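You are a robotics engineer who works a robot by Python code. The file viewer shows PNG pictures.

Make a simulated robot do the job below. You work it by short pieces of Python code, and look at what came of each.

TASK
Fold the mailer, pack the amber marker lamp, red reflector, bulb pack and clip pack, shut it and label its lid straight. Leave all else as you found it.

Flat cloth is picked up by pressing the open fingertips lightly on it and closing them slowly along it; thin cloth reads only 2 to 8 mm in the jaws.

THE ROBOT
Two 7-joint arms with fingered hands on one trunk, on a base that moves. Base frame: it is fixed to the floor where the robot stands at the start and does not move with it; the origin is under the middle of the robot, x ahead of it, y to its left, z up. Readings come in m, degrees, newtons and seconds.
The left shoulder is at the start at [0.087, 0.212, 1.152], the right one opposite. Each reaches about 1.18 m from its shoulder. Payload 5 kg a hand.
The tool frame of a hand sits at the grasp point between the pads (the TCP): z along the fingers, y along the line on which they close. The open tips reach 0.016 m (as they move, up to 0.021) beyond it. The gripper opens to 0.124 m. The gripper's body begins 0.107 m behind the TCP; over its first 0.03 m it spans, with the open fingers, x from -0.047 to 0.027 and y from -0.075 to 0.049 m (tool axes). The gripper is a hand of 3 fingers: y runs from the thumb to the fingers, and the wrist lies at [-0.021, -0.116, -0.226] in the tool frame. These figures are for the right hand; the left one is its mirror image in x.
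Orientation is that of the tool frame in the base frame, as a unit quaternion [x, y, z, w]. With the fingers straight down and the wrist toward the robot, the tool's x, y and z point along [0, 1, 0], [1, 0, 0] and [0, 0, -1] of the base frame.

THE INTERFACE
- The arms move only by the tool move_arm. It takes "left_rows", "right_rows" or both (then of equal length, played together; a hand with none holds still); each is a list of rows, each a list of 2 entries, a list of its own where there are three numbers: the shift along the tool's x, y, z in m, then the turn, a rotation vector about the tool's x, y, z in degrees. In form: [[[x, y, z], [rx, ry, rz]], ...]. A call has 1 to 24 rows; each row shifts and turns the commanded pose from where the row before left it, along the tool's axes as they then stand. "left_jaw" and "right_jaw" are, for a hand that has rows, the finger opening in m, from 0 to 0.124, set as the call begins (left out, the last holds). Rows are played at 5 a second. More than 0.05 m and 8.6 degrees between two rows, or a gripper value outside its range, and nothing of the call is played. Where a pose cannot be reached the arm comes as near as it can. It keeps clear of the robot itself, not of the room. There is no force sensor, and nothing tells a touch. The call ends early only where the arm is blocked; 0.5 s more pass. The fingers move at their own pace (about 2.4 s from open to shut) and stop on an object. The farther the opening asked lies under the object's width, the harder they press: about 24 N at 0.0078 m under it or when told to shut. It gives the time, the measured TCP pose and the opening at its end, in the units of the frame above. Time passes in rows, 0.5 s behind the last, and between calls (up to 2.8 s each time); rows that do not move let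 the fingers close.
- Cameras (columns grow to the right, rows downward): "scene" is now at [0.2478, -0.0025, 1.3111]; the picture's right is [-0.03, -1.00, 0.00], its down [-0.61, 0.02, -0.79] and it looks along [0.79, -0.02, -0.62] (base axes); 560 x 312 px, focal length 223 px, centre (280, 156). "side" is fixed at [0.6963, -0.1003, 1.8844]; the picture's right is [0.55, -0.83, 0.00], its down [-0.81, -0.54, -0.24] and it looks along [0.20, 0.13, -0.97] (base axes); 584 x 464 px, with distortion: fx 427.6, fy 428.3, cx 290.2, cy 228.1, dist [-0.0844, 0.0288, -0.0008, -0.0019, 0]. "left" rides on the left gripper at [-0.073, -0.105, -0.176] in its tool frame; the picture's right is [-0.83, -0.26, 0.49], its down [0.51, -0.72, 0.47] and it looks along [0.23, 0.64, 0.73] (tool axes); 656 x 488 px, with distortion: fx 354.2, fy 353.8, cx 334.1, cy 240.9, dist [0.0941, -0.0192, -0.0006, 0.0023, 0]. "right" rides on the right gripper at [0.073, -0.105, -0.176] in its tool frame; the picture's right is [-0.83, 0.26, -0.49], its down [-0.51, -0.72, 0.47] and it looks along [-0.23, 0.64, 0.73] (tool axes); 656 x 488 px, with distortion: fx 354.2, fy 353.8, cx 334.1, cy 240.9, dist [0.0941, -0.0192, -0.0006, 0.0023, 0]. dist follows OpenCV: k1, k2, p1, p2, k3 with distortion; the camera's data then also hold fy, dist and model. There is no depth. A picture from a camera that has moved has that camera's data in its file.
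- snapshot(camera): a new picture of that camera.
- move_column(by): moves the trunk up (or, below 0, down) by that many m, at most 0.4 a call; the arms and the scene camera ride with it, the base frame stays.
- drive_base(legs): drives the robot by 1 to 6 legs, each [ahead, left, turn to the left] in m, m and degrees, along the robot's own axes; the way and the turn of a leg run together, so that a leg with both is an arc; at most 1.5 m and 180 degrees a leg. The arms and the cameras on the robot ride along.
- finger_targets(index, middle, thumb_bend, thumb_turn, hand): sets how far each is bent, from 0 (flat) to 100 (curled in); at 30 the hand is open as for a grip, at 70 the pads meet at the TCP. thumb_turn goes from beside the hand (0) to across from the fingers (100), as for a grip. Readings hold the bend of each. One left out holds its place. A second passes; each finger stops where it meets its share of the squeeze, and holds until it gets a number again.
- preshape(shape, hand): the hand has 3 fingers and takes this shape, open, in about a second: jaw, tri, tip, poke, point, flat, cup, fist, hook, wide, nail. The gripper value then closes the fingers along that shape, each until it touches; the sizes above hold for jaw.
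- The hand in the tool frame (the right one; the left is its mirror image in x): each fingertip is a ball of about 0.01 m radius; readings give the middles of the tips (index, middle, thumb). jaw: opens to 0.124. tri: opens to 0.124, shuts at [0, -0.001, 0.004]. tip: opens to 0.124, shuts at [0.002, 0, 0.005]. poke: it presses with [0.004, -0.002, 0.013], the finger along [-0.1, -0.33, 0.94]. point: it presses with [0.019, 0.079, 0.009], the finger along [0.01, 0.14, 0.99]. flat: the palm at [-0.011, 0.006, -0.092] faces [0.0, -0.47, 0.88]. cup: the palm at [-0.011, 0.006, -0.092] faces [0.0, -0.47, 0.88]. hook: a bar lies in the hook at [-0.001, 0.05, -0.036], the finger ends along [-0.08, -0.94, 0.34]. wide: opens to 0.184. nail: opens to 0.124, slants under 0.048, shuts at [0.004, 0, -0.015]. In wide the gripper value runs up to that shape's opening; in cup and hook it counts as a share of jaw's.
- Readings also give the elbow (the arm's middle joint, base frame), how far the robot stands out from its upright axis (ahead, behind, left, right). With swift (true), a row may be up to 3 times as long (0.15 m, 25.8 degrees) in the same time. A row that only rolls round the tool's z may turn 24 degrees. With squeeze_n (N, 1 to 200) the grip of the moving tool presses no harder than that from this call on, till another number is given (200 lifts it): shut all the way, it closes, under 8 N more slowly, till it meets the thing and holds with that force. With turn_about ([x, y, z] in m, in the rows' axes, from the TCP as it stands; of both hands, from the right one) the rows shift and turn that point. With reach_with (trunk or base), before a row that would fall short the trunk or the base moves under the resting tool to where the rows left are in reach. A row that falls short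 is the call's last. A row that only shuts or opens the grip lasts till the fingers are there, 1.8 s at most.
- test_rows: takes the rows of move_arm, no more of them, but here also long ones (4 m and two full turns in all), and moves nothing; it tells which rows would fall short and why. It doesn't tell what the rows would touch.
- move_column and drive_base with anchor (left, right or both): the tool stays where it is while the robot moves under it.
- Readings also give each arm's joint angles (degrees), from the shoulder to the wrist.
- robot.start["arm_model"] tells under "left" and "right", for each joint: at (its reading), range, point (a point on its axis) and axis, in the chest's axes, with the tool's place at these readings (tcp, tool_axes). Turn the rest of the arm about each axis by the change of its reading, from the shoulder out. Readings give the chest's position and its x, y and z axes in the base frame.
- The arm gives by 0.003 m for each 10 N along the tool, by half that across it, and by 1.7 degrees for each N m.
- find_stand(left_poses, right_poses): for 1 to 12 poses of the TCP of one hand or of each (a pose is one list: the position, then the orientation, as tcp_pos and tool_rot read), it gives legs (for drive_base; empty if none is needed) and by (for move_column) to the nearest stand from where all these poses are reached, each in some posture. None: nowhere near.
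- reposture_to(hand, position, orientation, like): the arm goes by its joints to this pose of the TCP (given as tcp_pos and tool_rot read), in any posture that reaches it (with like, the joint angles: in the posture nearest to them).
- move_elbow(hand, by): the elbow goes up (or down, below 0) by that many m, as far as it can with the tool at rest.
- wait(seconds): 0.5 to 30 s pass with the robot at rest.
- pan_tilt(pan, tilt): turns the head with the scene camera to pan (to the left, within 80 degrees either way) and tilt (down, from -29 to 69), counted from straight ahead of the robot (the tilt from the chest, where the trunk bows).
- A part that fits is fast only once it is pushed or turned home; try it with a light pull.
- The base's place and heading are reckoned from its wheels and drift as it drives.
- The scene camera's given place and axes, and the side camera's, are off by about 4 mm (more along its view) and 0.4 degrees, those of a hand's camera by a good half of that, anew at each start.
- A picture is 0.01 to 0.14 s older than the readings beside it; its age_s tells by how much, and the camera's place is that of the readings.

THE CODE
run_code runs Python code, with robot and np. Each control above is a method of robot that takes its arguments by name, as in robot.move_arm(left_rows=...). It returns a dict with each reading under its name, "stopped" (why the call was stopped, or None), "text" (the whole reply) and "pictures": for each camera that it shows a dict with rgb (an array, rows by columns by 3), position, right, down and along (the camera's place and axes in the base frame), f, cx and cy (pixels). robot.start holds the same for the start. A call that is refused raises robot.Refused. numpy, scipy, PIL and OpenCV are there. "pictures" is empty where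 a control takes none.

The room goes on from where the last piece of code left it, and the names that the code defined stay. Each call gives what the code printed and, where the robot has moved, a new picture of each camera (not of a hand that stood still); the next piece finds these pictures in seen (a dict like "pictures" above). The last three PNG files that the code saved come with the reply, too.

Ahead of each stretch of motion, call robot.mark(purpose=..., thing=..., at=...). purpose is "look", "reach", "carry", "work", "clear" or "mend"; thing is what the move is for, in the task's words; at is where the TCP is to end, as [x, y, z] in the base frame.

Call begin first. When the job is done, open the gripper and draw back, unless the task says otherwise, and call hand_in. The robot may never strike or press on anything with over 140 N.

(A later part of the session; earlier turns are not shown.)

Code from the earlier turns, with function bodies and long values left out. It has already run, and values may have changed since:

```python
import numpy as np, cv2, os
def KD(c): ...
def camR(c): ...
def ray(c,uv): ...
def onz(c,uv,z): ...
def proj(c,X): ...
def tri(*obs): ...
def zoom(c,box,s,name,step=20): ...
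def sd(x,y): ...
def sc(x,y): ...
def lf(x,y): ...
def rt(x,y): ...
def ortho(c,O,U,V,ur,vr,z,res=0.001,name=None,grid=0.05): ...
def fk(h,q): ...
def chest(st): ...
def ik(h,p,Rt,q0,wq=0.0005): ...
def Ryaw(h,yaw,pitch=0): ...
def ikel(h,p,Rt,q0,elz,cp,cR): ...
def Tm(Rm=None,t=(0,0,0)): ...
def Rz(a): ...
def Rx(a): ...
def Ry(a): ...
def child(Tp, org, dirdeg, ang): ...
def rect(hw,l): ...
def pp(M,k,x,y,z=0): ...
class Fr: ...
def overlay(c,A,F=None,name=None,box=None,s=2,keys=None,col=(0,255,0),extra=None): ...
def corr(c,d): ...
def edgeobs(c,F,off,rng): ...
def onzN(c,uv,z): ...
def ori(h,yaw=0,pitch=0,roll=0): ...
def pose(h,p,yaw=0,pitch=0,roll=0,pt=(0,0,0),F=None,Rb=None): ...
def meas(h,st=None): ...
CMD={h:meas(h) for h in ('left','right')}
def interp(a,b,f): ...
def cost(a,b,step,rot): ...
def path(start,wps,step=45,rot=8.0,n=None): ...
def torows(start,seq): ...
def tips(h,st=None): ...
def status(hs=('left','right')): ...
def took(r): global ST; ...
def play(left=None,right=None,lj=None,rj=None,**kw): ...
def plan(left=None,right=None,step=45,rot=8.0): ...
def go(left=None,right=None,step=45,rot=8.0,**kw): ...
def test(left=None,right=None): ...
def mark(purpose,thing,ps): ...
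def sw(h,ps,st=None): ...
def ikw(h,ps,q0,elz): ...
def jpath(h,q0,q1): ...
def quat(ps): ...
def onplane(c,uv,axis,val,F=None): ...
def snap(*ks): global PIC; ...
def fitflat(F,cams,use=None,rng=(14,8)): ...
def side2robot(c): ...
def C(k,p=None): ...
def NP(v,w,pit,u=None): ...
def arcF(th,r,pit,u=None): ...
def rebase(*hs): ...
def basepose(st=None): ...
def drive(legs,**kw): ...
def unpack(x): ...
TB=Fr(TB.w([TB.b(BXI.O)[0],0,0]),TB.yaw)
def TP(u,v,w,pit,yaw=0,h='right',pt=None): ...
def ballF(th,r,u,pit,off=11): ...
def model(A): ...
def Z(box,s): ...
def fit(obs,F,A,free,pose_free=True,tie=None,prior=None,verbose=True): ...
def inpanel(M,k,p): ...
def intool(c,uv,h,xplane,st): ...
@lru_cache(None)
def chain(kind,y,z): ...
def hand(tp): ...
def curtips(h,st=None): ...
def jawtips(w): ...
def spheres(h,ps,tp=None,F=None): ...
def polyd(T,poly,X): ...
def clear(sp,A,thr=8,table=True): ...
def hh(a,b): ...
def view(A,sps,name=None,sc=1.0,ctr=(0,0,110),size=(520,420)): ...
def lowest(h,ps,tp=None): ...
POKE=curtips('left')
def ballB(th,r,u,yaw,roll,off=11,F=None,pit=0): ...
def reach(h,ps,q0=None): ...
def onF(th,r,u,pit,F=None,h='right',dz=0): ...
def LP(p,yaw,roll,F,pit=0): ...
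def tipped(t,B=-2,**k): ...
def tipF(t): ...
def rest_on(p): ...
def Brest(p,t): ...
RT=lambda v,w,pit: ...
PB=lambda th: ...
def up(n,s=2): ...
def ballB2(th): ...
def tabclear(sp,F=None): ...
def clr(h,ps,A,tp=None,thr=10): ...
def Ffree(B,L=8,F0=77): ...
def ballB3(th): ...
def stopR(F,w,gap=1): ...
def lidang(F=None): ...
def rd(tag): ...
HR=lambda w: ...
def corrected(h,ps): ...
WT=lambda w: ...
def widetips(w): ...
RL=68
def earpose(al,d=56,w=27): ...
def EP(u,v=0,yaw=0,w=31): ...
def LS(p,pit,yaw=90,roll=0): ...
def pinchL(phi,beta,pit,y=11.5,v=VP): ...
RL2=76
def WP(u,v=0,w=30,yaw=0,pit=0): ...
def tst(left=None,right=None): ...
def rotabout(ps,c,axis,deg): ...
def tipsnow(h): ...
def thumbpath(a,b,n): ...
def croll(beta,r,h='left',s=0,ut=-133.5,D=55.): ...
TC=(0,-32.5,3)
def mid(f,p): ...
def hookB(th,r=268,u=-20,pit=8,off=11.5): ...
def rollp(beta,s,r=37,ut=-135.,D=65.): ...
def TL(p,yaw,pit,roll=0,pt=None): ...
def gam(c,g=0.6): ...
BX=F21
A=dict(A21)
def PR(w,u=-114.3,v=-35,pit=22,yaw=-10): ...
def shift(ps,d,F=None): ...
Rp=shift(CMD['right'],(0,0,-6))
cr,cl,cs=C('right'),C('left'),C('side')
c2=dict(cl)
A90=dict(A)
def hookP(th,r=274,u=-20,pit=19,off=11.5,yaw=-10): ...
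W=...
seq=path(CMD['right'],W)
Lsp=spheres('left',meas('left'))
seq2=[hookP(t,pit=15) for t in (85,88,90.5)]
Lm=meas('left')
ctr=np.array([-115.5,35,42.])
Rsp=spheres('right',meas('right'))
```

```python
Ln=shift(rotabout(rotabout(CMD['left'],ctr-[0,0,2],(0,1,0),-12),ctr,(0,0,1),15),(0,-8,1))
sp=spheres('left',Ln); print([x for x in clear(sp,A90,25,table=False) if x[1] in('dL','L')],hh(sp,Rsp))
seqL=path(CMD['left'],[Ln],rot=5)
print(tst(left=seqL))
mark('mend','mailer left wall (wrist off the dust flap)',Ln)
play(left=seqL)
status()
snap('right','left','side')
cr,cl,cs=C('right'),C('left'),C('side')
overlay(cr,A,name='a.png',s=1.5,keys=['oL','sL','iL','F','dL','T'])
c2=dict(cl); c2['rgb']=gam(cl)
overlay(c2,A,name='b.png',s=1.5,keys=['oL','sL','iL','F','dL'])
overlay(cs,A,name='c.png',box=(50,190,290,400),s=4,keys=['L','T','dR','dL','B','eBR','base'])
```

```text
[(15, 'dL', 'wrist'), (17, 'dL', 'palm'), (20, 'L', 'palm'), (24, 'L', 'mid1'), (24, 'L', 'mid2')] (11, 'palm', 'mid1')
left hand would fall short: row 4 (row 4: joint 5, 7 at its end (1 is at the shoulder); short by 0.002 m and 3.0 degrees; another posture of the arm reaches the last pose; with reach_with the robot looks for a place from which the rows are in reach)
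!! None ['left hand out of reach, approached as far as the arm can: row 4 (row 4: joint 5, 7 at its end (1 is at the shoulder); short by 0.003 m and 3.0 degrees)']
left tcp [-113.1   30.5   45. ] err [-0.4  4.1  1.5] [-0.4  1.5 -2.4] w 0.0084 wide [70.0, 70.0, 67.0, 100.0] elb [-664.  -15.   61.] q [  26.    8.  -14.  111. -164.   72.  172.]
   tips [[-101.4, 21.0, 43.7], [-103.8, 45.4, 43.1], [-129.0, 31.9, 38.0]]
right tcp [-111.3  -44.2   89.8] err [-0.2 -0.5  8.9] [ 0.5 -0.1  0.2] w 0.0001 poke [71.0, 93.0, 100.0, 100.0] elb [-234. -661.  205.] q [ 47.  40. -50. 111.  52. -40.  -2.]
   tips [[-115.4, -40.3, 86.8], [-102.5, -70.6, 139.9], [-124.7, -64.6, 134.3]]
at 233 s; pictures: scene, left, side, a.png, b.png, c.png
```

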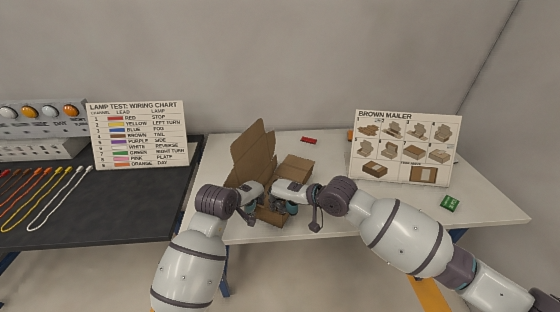

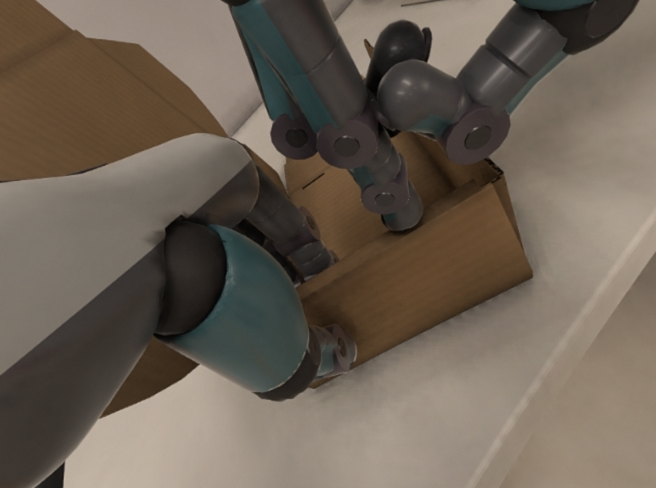

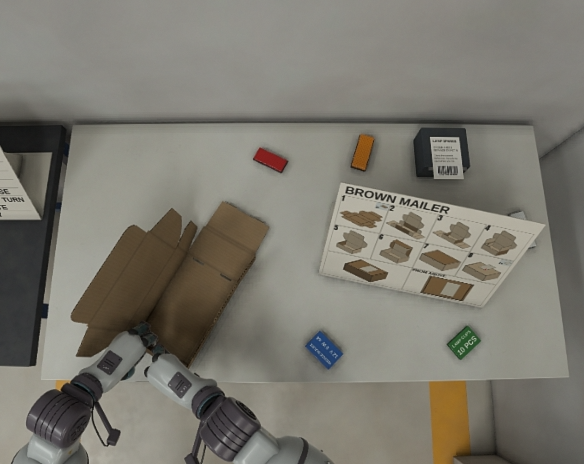

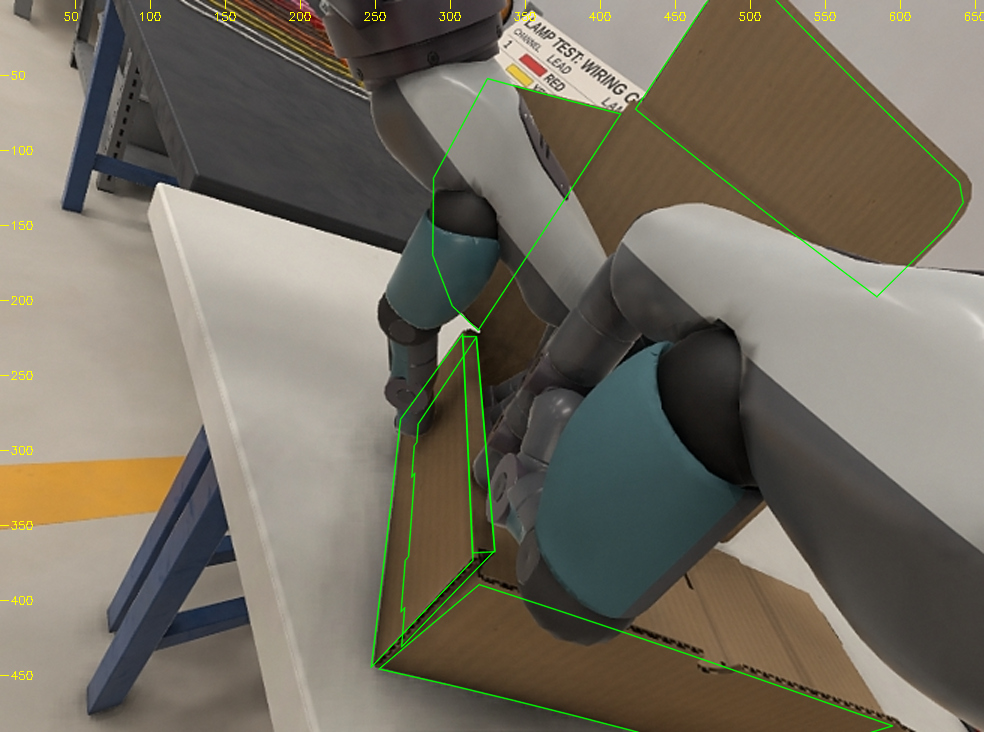

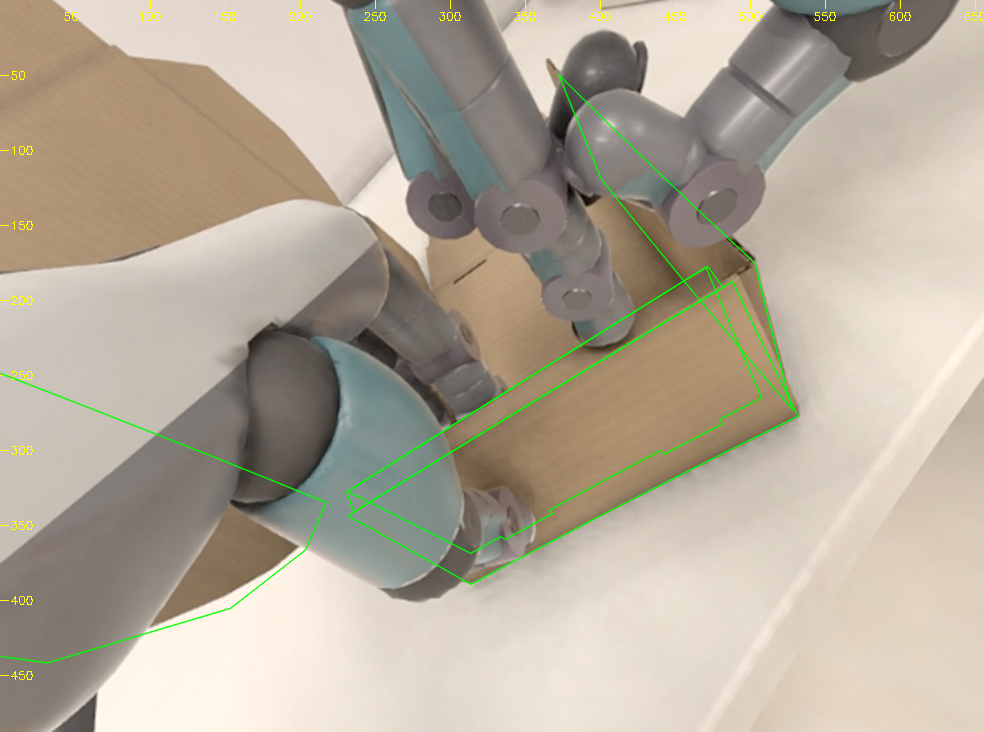

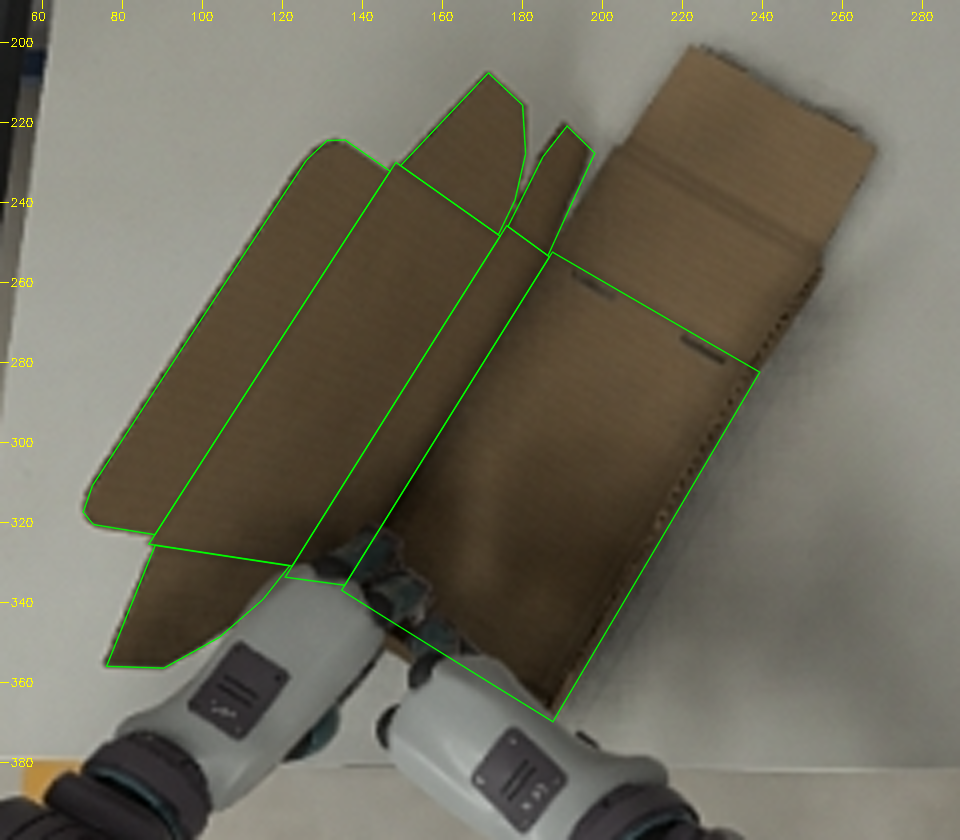

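```python
rebase('left')
zoom(gam(cr),(280,340,360,410),11,'a.png',10)
zoom(gam(cl),(440,140,540,290),6,'b.png',10)
zoom(gam(cr),(285,190,345,250),12,'c.png',10)
```

```text
at 233 s; pictures: a.png, b.png, c.png
```

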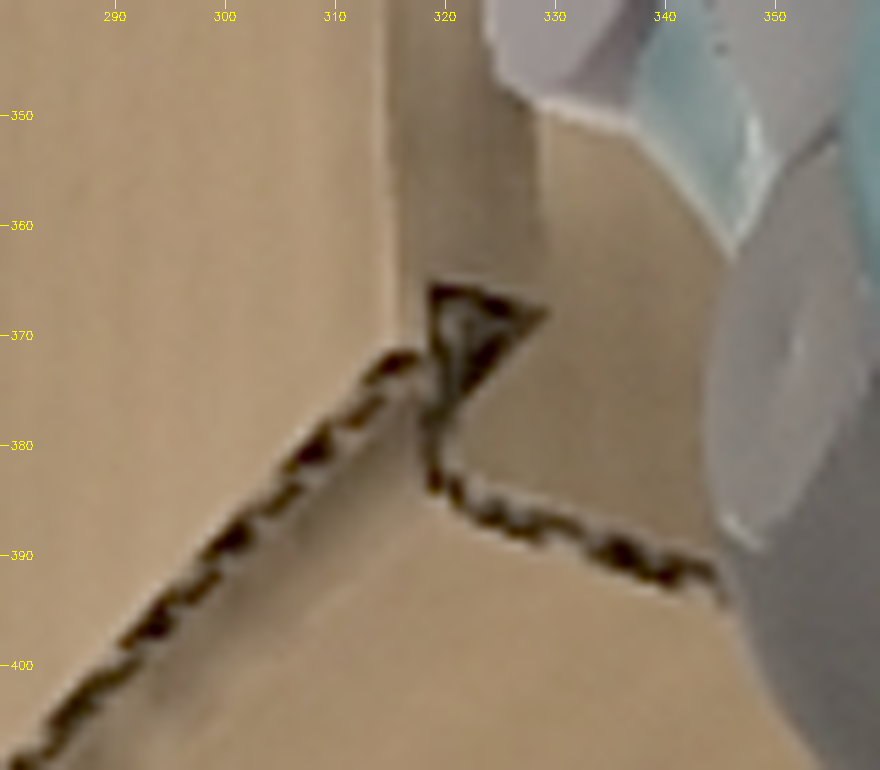

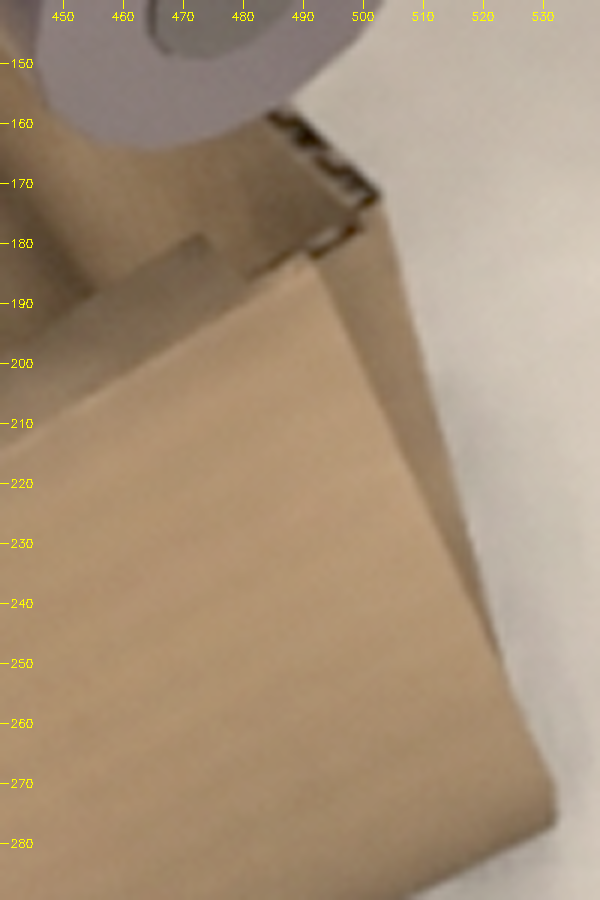

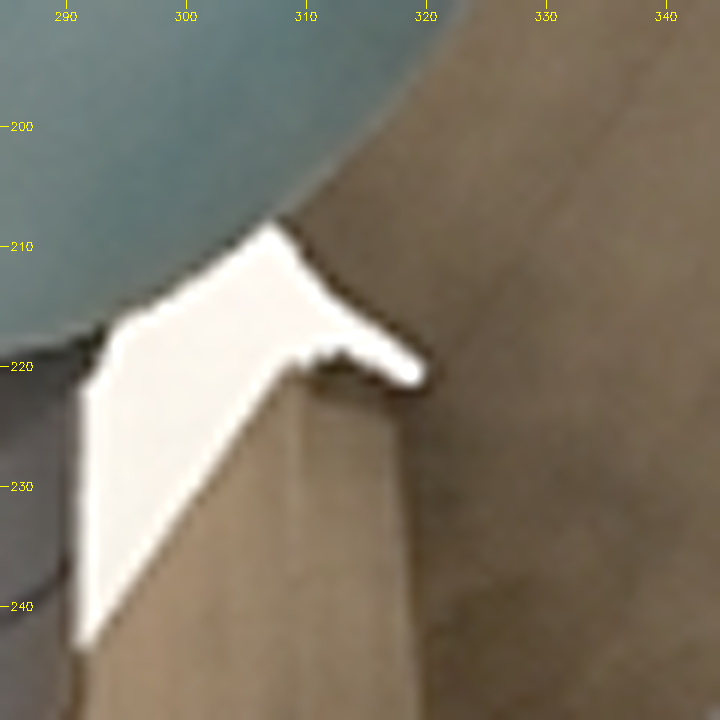

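```python
mark('work','left inner wall tabs',CMD['right'])
play(left=[CMD['left']]*2,squeeze_n=24)
status()
snap('right'); im1=zoom(gam(C('right')),(280,340,360,410),7,'a.png',10)
mark('clear','left wall',PR(120))
play(right=path(CMD['right'],[PR(100),PR(120,u=-105,v=-45)],step=20))
status()
snap('right','left','side')
cr,cl,cs=C('right'),C('left'),C('side')
zoom(gam(cr),(250,330,390,470),6,'b.png',10)
zoom(gam(cl),(280,100,560,400),3.3,'c.png',20)
```

```text
left tcp [-112.9   30.1   44.5] err [ 0.2 -0.4 -0.5] [ 0.   0.  -0.2] w 0.0077 wide [71.0, 71.0, 67.0, 100.0] elb [-664.  -15.   61.] q [  26.    8.  -14.  111. -164.   72.  172.]
   tips [[-104.3, 22.0, 42.3], [-103.8, 46.4, 43.6], [-128.8, 31.6, 38.4]]
right tcp [-110.8  -44.5   88.9] err [ 0.3 -0.8  8. ] [ 0.3 -0.   0.4] w 0.0001 poke [71.0, 93.0, 100.0, 100.0] elb [-234. -661.  205.] q [ 47.  40. -50. 111.  52. -40.  -2.]
   tips [[-114.8, -41.0, 85.6], [-101.8, -70.8, 139.1], [-124.0, -64.8, 133.5]]
left tcp [-111.9   29.4   44.8] err [ 1.2 -1.1 -0.2] [-0.2  0.1 -0. ] w 0.0079 wide [71.0, 72.0, 67.0, 100.0] elb [-663.  -14.   62.] q [  26.    8.  -14.  111. -164.   72.  172.]
   tips [[-100.8, 20.0, 43.1], [-106.5, 43.7, 44.9], [-126.6, 28.4, 37.5]]
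right tcp [-99.9 -54.2 121.7] err [ 0.4 -0.4 -4.2] [-0.4  0.1  0.2] w 0.0001 poke [71.0, 93.0, 100.0, 100.0] elb [-224. -667.  222.] q [ 49.  42. -49. 113.  55. -43.  -2.]
   tips [[-104.3, -50.8, 118.7], [-90.9, -79.8, 172.2], [-112.4, -75.9, 166.3]]
at 235 s; pictures: scene, right, side, a.png, b.png, c.png
```

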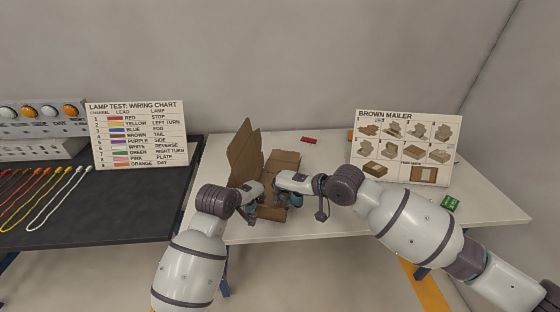

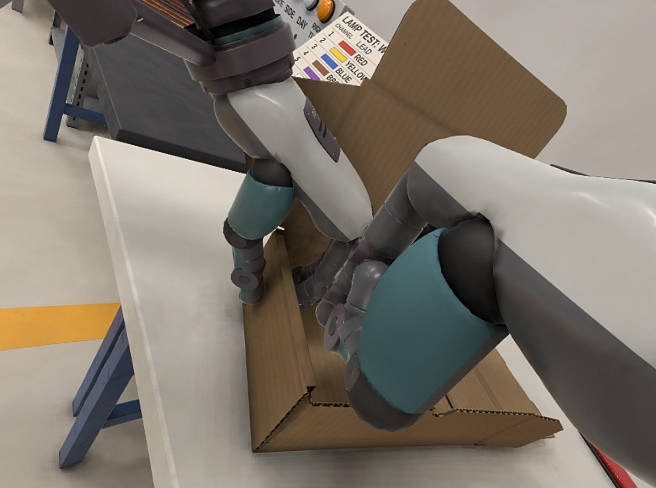

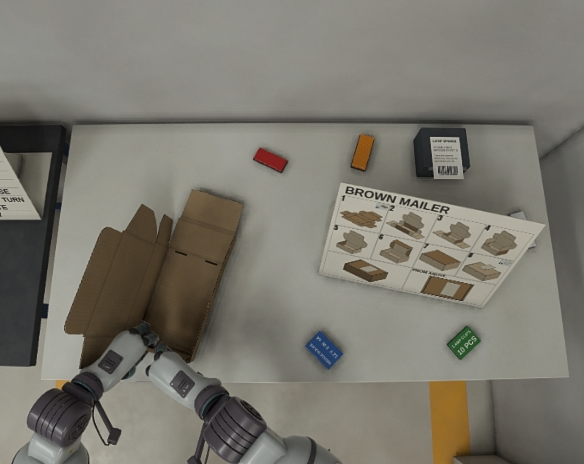

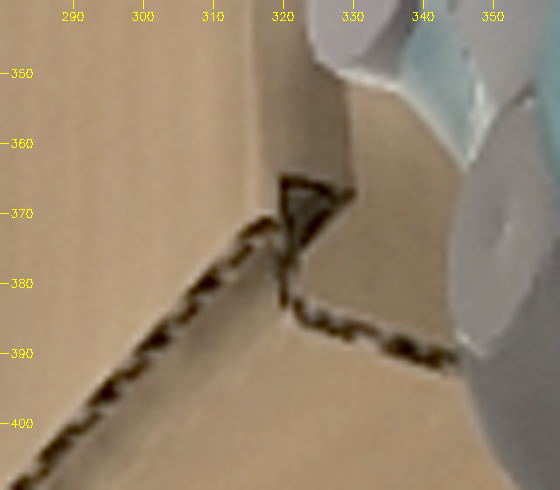

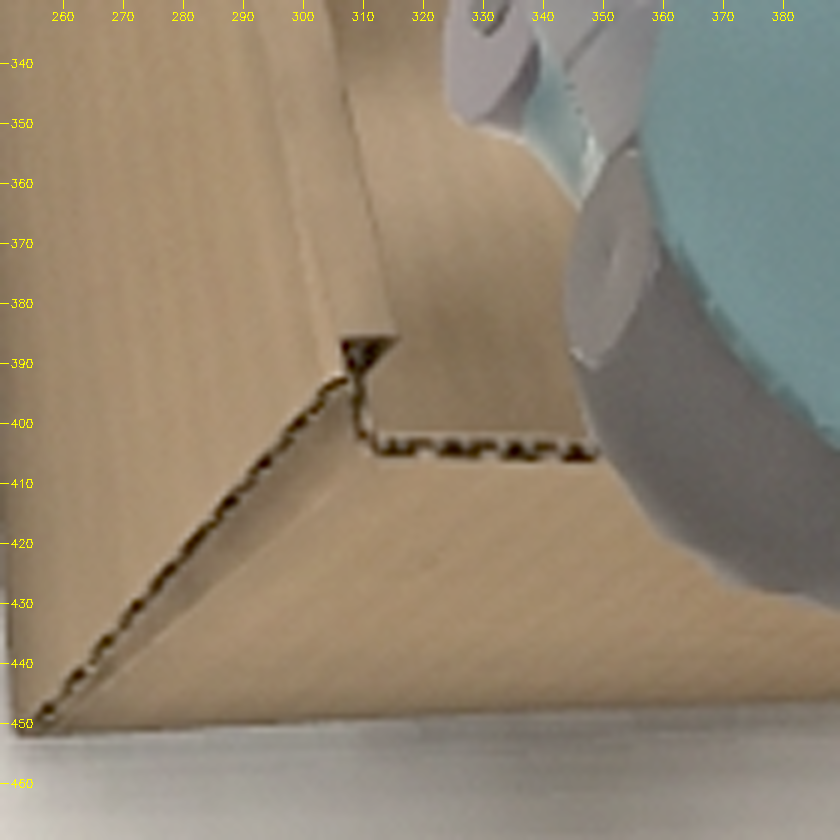

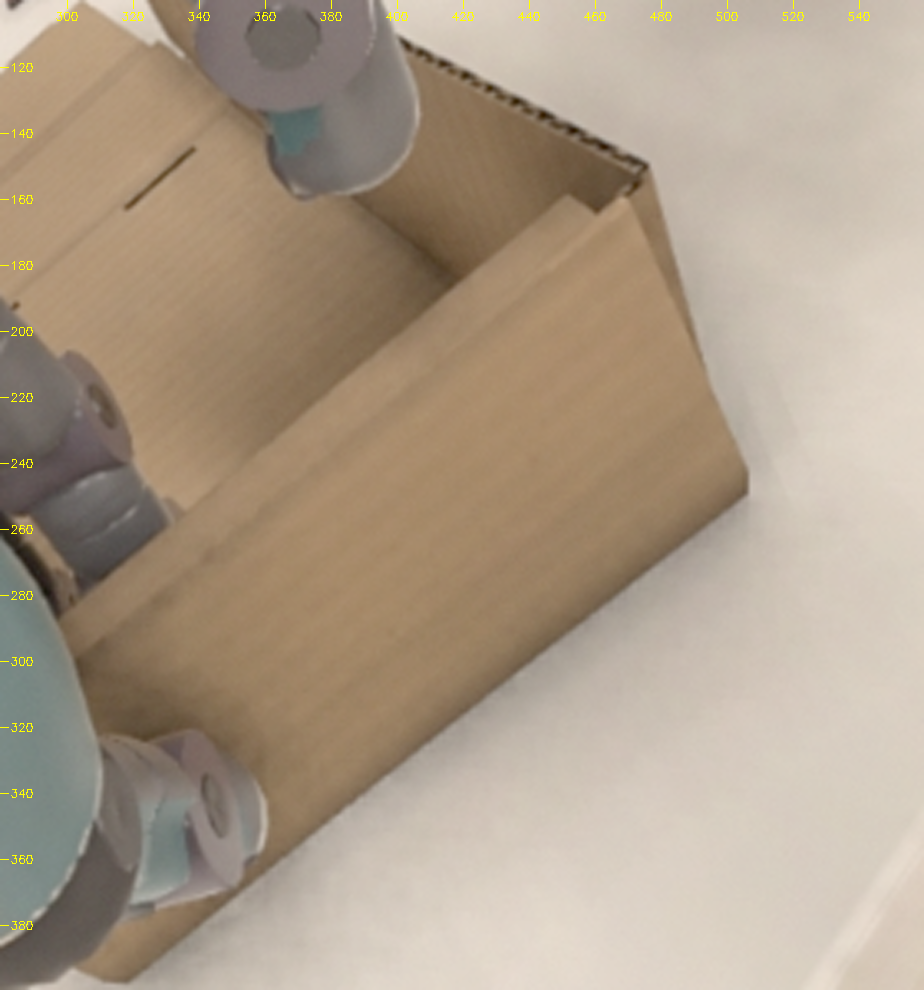

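```python
mark('work','left inner wall (check that the tabs hold)',CMD['left'])
play(left=[CMD['left']],lj=0.022)
status()
snap('right','left','side')
cr,cl,cs=C('right'),C('left'),C('side')
zoom(gam(cr),(220,200,400,470),3.5,'b.png',20)
zoom(gam(cl),(280,100,560,400),3.3,'c.png',20)
zoom(gam(cs),(40,170,280,390),4,'a.png',20)
```

```text
left tcp [-110.3   29.7   42.6] err [ 2.7 -0.8 -2.4] [-0.1 -0.1  0.2] w 0.0232 wide [63.0, 63.0, 62.0, 100.0] elb [-663.  -17.   55.] q [  26.    8.  -15.  111. -164.   72.  172.]
   tips [[-89.3, 20.0, 41.2], [-88.9, 45.6, 41.6], [-131.4, 30.2, 35.5]]
right tcp [-99.9 -54.2 121.2] err [ 0.4 -0.4 -4.7] [-0.4  0.2  0.2] w 0.0001 poke [71.0, 93.0, 100.0, 100.0] elb [-224. -667.  222.] q [ 49.  42. -49. 113.  55. -43.  -2.]
   tips [[-104.4, -50.8, 118.3], [-90.8, -79.8, 171.7], [-112.3, -75.9, 165.8]]
at 237 s; pictures: scene, left, side, b.png, c.png, a.png
```

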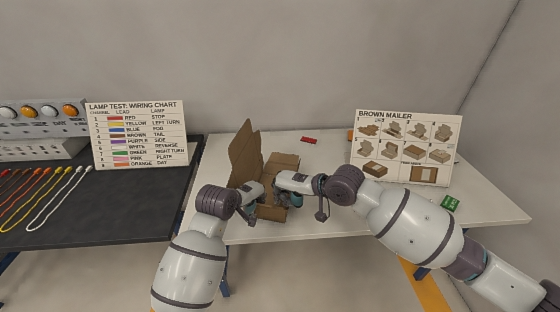

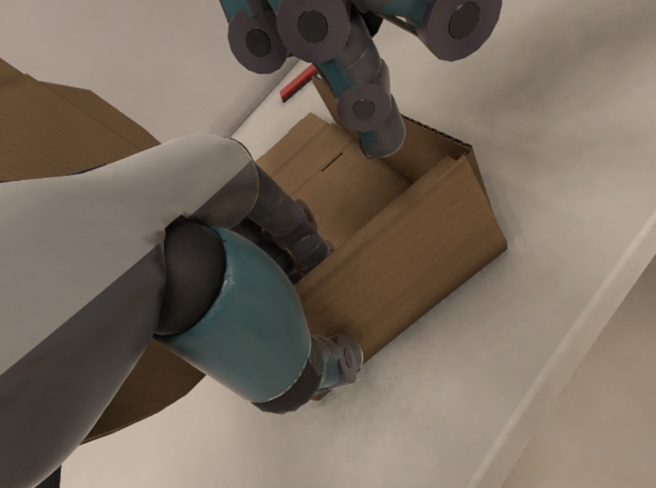

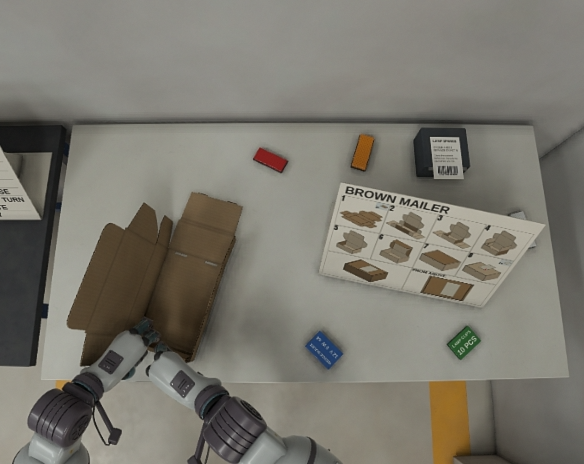

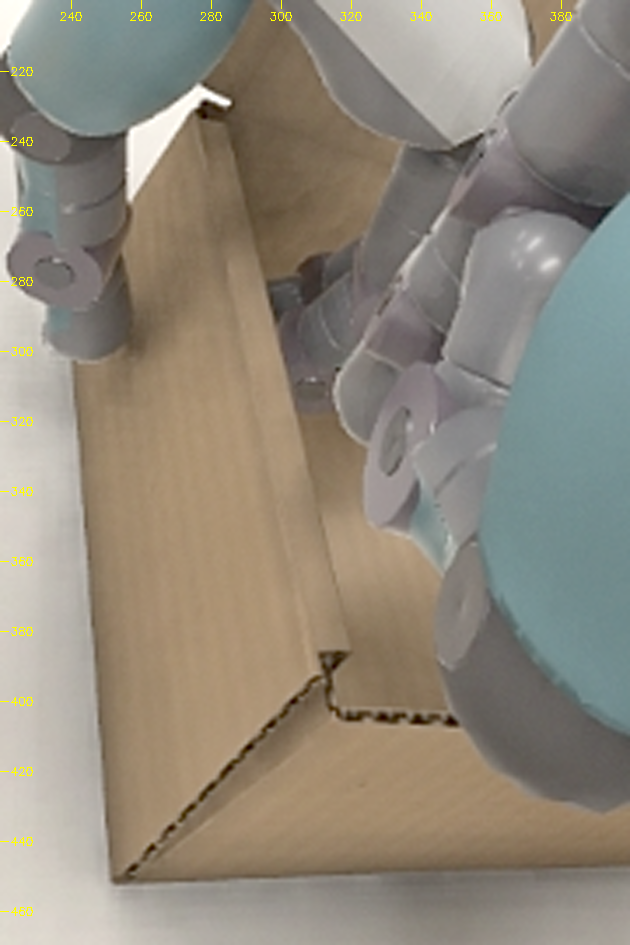

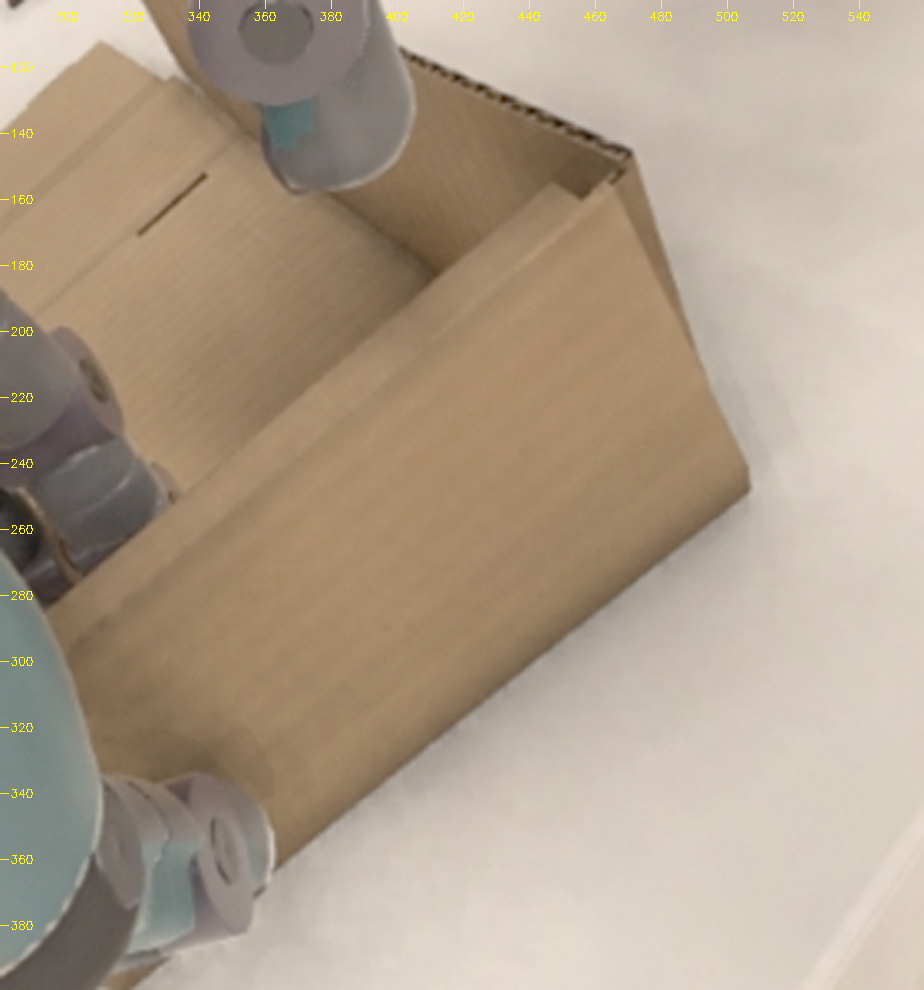

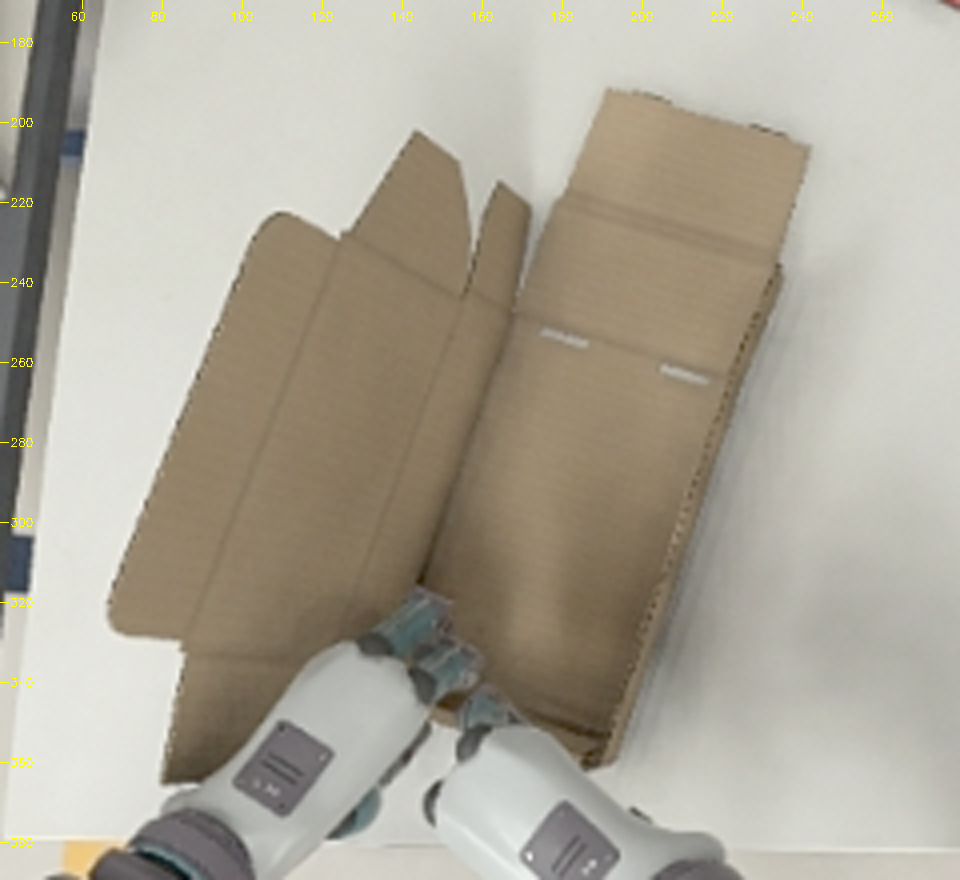

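```python
obs=[(cl,(464.5,156),'oL',(-77,76.5)),(cl,(507,247),'oL',(-77,0)),(cl,(448.5,155),'iL',(-73.5,0)),(cl,(331.7,161.8),'base',(114.2,-41)),(cl,(471,146),'F',(117.5,76)),
(cr,(311,393.5),'oL',(-77,76.5)),(cr,(253,451),'oL',(-77,0)),(cr,(316,404),'F',(117.5,76)),(cr,(319,386),'iL',(-73.5,0)),
(cs,(191,191.5),'iR',(-70.5,73.7)),(cs,(242,206),'iR',(70.5,73.7)),(cs,(143.5,202),'dR',(-119,66.7)),(cs,(180.7,254),'base',(114.2,41)),(cs,(210.7,263),'base',(114.2,-41)),(cs,(164.5,215),'eBR',(-59,72)),(cs,(80,365),'dL',(119,66.7))]
A.update(sL=85,iL=95)
F22,A22=fit(obs,BX,A,['F','B','L','oL','sL','eBR'])
BX=F22; A=dict(A22); A.update(sL=88,iL=92,oL=90); status()
print(TB.b(BX.O),BX.yaw-TB.yaw)
def TF(u,v,yaw): return Fr(TB.w(np.array([u,v,0.])),TB.yaw+yaw)
def carry(ps,F0,F1):
    Rr=F1.R@F0.R.T; return (F1.O+Rr@(ps[0]-F0.O),Rr@ps[1])
def rinterp(F0,F1,n,via=None):
    out=[]
    for k in range(1,n+1):
        s=k/n; O=F0.O*(1-s)+F1.O*s
        if via is not None: O=O+4*s*(1-s)*(TB.R@np.r_[via,0]/1000)
        out.append(Fr(O,F0.yaw*(1-s)+F1.yaw*s))
    return out
for tgt in [(-90,125,-42),(-60,120,-40)]:
    FT_=TF(*tgt); fr=rinterp(BX,FT_,16)
    seq=[carry(CMD['left'],BX,f) for f in fr]
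    print(tgt,tst(left=seq),TB.b(seq[-1][0]),sw('left',seq[-1]))
```

```text
dpose [ 6.7 25.1 12.9] {'F': 84.8, 'B': 88.1, 'L': -7.6, 'oL': 89.4, 'sL': 75.0, 'eBR': -12.6} res [1.  0.9 0.8 0.1 0.7 1.3 1.4 1.1 0.5 0.5 0.3 0.5 0.2 0.2 0.1 0.6]
left tcp [-113.1   30.6   42.6] err [ 2.5 -1.4 -2.4] [-0.1 -0.1  0.2] w 0.0232 wide [63.0, 63.0, 62.0, 100.0] elb [-663.  109.   56.] q [  26.    8.  -15.  111. -164.   72.  172.]
   tips [[-94.7, 16.5, 41.2], [-88.6, 41.4, 41.6], [-133.5, 35.8, 35.5]]
right tcp [-121.6  -53.5  121.2] err [ 0.3 -0.5 -4.7] [-0.3  0.3  0.2] w 0.0001 poke [71.0, 93.0, 100.0, 100.0] elb [-379. -624.  222.] q [ 49.  42. -49. 113.  55. -43.  -2.]
   tips [[-125.2, -49.2, 118.3], [-118.4, -80.5, 171.7], [-138.6, -71.9, 165.8]]
[-14.0453 190.1136   0.    ] 73.36502649151456
(-90, 125, -42) left hand would fall short: row 16 (row 16: the arm is stretched; short by 0.01 m and 7.0 degrees; the last pose is in reach with the trunk moved by -0.05 m; with reach_with the robot looks for a place from which the rows are in reach) [-154.4594  226.1231   45.    ] 0.940386379101266
(-60, 120, -40) left hand would fall short: row 16 (row 16: the arm is stretched; short by 0.007 m and 4.0 degrees; the last pose is in reach with the trunk moved by -0.15 m; with reach_with the robot looks for a place from which the rows are in reach) [-127.9493  218.8119   45.    ] 0.931498038850938
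at 237 s; pictures: scene, side
```

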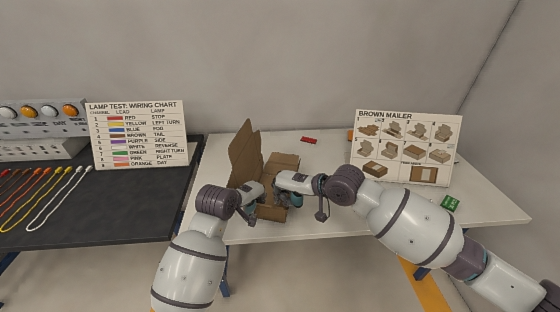

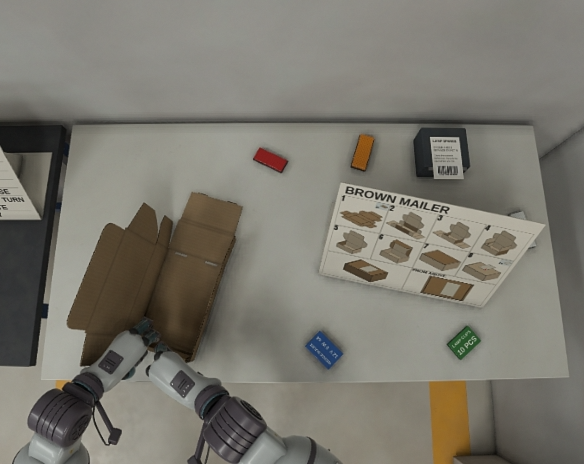

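```python
print(RL,RL2)
FT_=TF(-65,112,-36)
fr=rinterp(BX,FT_,15)
seqL=[carry(CMD['left'],BX,f) for f in fr]
print(tst(left=seqL))
def ER(u,v=0,yaw=0,w=33,roll=68,F=None): return pose('right',(u,v,w),yaw,0,roll,F=F)
def TR(p,pit,yaw=90,F=None): return pose('right',p,yaw,pit,0,pt=TC,F=F)
FC=(-3.75,32.5,5)
def liftp(phi,rf=128,pit=90,F=None,v=0):
    t=np.radians(phi); return pose('right',(121+rf*np.cos(t)+11.5*np.sin(t),v,-1+rf*np.sin(t)-11.5*np.cos(t)),90,pit,0,pt=FC,F=F)
def rollR(beta,s,r=40,ut=133.,D=65.,F=None,v=0):
    b=np.radians(beta); ih=np.array([121-8*np.sin(np.radians(s)),75.5+8*np.cos(np.radians(s))])
    Pf=ih+r*np.array([-np.sin(b),np.cos(b)])+11.5*np.array([np.cos(b),np.sin(b)])
    du=ut-Pf[0]; dw=np.sqrt(D*D-du*du); pit=np.degrees(np.arctan2(dw,du))+1.8
    return TR((ut,v,Pf[1]-dw),pit,F=F),(round(Pf[1]-dw,1),round(pit,1),Pf.round(1))
W=[ER(270,w=110,F=FT_),ER(165,F=FT_),ER(70,F=FT_),ER(250,w=70,F=FT_),pose('right',(340,0,-10),90,90,0,F=FT_),liftp(-8,F=FT_),liftp(30,F=FT_),liftp(60,F=FT_),liftp(90,rf=124,F=FT_)]+[rollR(b,b/2,F=FT_)[0] for b in (30,60,90,120)]+[TR((133,0,42),10,F=FT_),TR((133,0,42),-10,F=FT_)]
print(robot.test_rows(right_rows=torows(CMD['right'],W))['text'])
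print([round(sw('right',p),2) for p in W])
```

```text
68 76
every row is in reach
every row is in reach
right fingertips at the last pose, as now bent (base frame): [[0.505, 0.067, 0.853], [0.524, 0.073, 0.913], [0.501, 0.071, 0.907]]
[np.float64(0.46), np.float64(0.55), np.float64(0.59), np.float64(0.5), np.float64(0.78), np.float64(0.83), np.float64(0.76), np.float64(0.73), np.float64(0.73), np.float64(0.66), np.float64(0.61), np.float64(0.59), np.float64(0.6), np.float64(0.61), np.float64(0.64)]
at 237 s; pictures: scene, side
```

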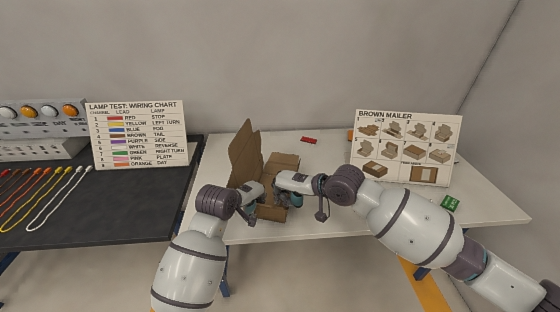

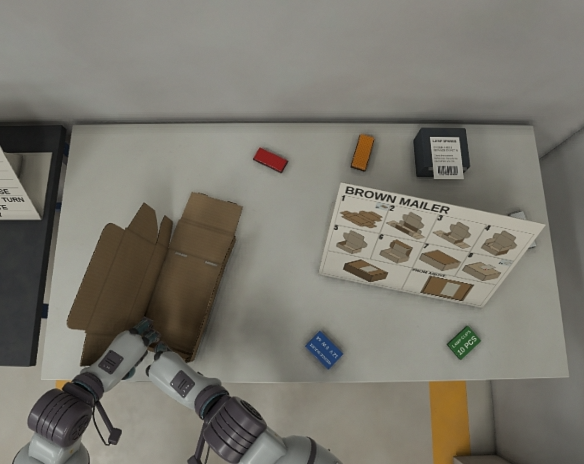

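```python
for ph in (-8,0,10,20,30,40,50):
    ps=liftp(ph,F=FT_); print(ph,tabclear(spheres('right',ps,jawtips(0.045),F=FT_),F=FT_),end=' | ')
print()
Rstage=ER(285,w=90,F=FT_)
Rv=(TB.w(np.array([150,-60,190.])),interp(CMD['right'],Rstage,0.4)[1])
n=18
seqR=path(CMD['right'],[Rv,Rstage],n=n)
ss=[0,0]+[ (k+1)/16 for k in range(16)]
def ease(s): return s
frs=[BX,BX]+rinterp(BX,FT_,16)
seqL=[carry(CMD['left'],BX,f) for f in frs]
for f,l,r_ in zip(frs,seqL,seqR):
    sp=spheres('right',r_,POKE,F=f); sl=spheres('left',l,F=f)
    ext=TB.b(f.w(np.array([(T@[x,y,0,1])[:3] for k,(T,poly) in model(A).items() for x,y in poly])))
    print(TB.b(r_[0]).round(0),clear(sp,A,25,table=False)[:2],hh(sp,sl),ext.min(0).round(0),ext.max(0).round(0))
print(tst(left=seqL,right=seqR), max(cost(a,b,50,8.6) for a,b in zip([CMD['right']]+seqR,seqR)))
```

```text
-8 (13, 'mid3') | 0 (15, 'mid3') | 10 (18, 'mid3') | 20 (26, 'th3') | 30 (22, 'th3') | 40 (17, 'th3') | 50 (19, 'th2') | 
[ 22.  42. 135.] [] (60, 'idx2', 'palm') [-160.   46.   -1.] [133. 478. 292.]
[ 43.  25. 144.] [] (87, 'idx2', 'palm') [-160.   46.   -1.] [133. 478. 292.]
[ 64.   9. 153.] [] (128, 'idx2', 'palm') [-179.   44.   -1.] [159. 469. 292.]
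[ 84.  -7. 162.] [] (169, 'idx2', 'palm') [-195.   37.   -1.] [181. 457. 292.]
[105. -24. 170.] [] (208, 'idx3', 'palm') [-209.   31.   -1.] [201. 441. 292.]
[125. -40. 179.] [] (247, 'idx3', 'palm') [-221.   28.   -1.] [218. 420. 292.]
[146. -57. 188.] [] (286, 'idx3', 'palm') [-230.   26.   -1.] [231. 397. 292.]
[151. -60. 183.] [] (302, 'idx3', 'idx1') [-236.   27.   -1.] [240. 370. 292.]
[153. -59. 173.] [] (310, 'idx3', 'idx1') [-239.   30.   -1.] [246. 340. 292.]
[154. -59. 164.] [] (316, 'idx3', 'idx1') [-239.   34.   -1.] [248. 307. 292.]
[155. -58. 155.] [] (322, 'idx3', 'idx1') [-236.   40.   -1.] [245. 279. 292.]
[157. -58. 146.] [] (327, 'idx3', 'idx1') [-231.   48.   -1.] [240. 264. 292.]
[158. -58. 136.] [] (331, 'idx3', 'idx1') [-223.   40.   -1.] [235. 255. 292.]
[160. -57. 127.] [] (335, 'idx3', 'idx1') [-214.   13.   -1.] [235. 260. 292.]
[161. -57. 118.] [] (337, 'idx3', 'idx1') [-202.  -16.   -1.] [232. 269. 292.]
[163. -56. 109.] [] (339, 'idx3', 'idx1') [-200.  -50.   -1.] [226. 281. 292.]
[164. -56.  99.] [] (338, 'idx3', 'mid1') [-205.  -81.   -1.] [216. 290. 292.]
[166. -56.  90.] [] (335, 'idx3', 'mid1') [-209. -109.   -1.] [202. 296. 292.]
every row is in reach 0.6232946609097719
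at 237 s; pictures: scene, side
```

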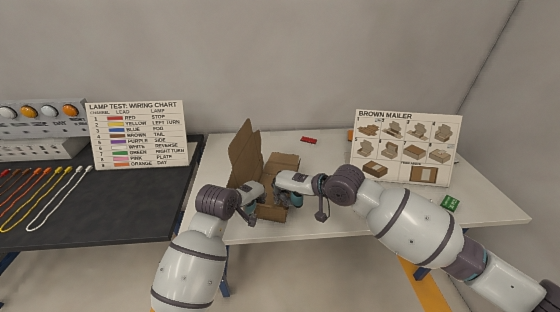

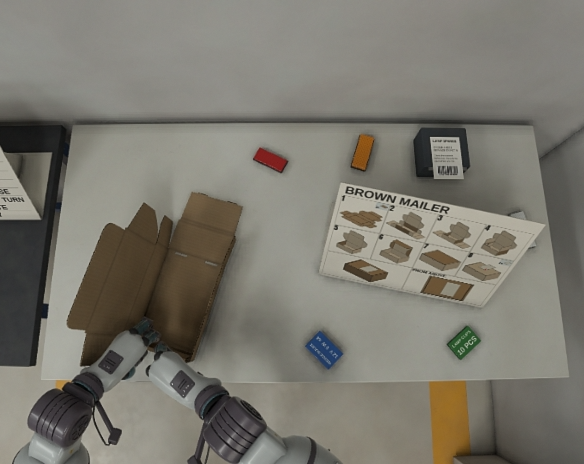

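```python
frs=[BX,BX,BX]+rinterp(BX,FT_,16)
seqL=[carry(CMD['left'],BX,f) for f in frs]
seqR=path(CMD['right'],[Rv,Rstage],n=len(seqL))
mark('carry','mailer (turn its right end to the table edge)',seqL[-1])
play(left=seqL,right=seqR,lj=0.0,squeeze_n=24)
BX=FT_
status()
snap('right','left','side','scene')
cr,cl,cs=C('right'),C('left'),C('side')
overlay(cs,A,name='a.png',box=(60,220,300,440),s=4)
overlay(cr,A,name='b.png',s=1.5)
overlay(cl,A,name='c.png',s=1.5)
```

```text
left tcp [-115.    34.2   43. ] err [ 0.6  2.1 -2. ] [ 0.2 -0.2  0.3] w 0.0046 wide [70.0, 71.0, 66.0, 100.0] elb [ -49. -296.  332.] q [  79.    8.  -37.   24. -104.  110.   54.]
   tips [[-105.7, 24.6, 39.7], [-104.0, 46.2, 42.7], [-128.1, 37.8, 37.7]]
right tcp [285.2   0.7  86.9] err [ 0.2  0.7 -3.1] [ 0.1 -0.4  0. ] w 0.0001 poke [71.0, 93.0, 100.0, 100.0] elb [ 796. -442.   88.] q [ -7.  19.   2. 127.  33. -32.  62.]
   tips [[279.9, 1.9, 90.1], [341.8, -2.8, 95.9], [328.2, -4.9, 114.0]]
at 242 s; pictures: scene, right, left, side, a.png, b.png, c.png
```

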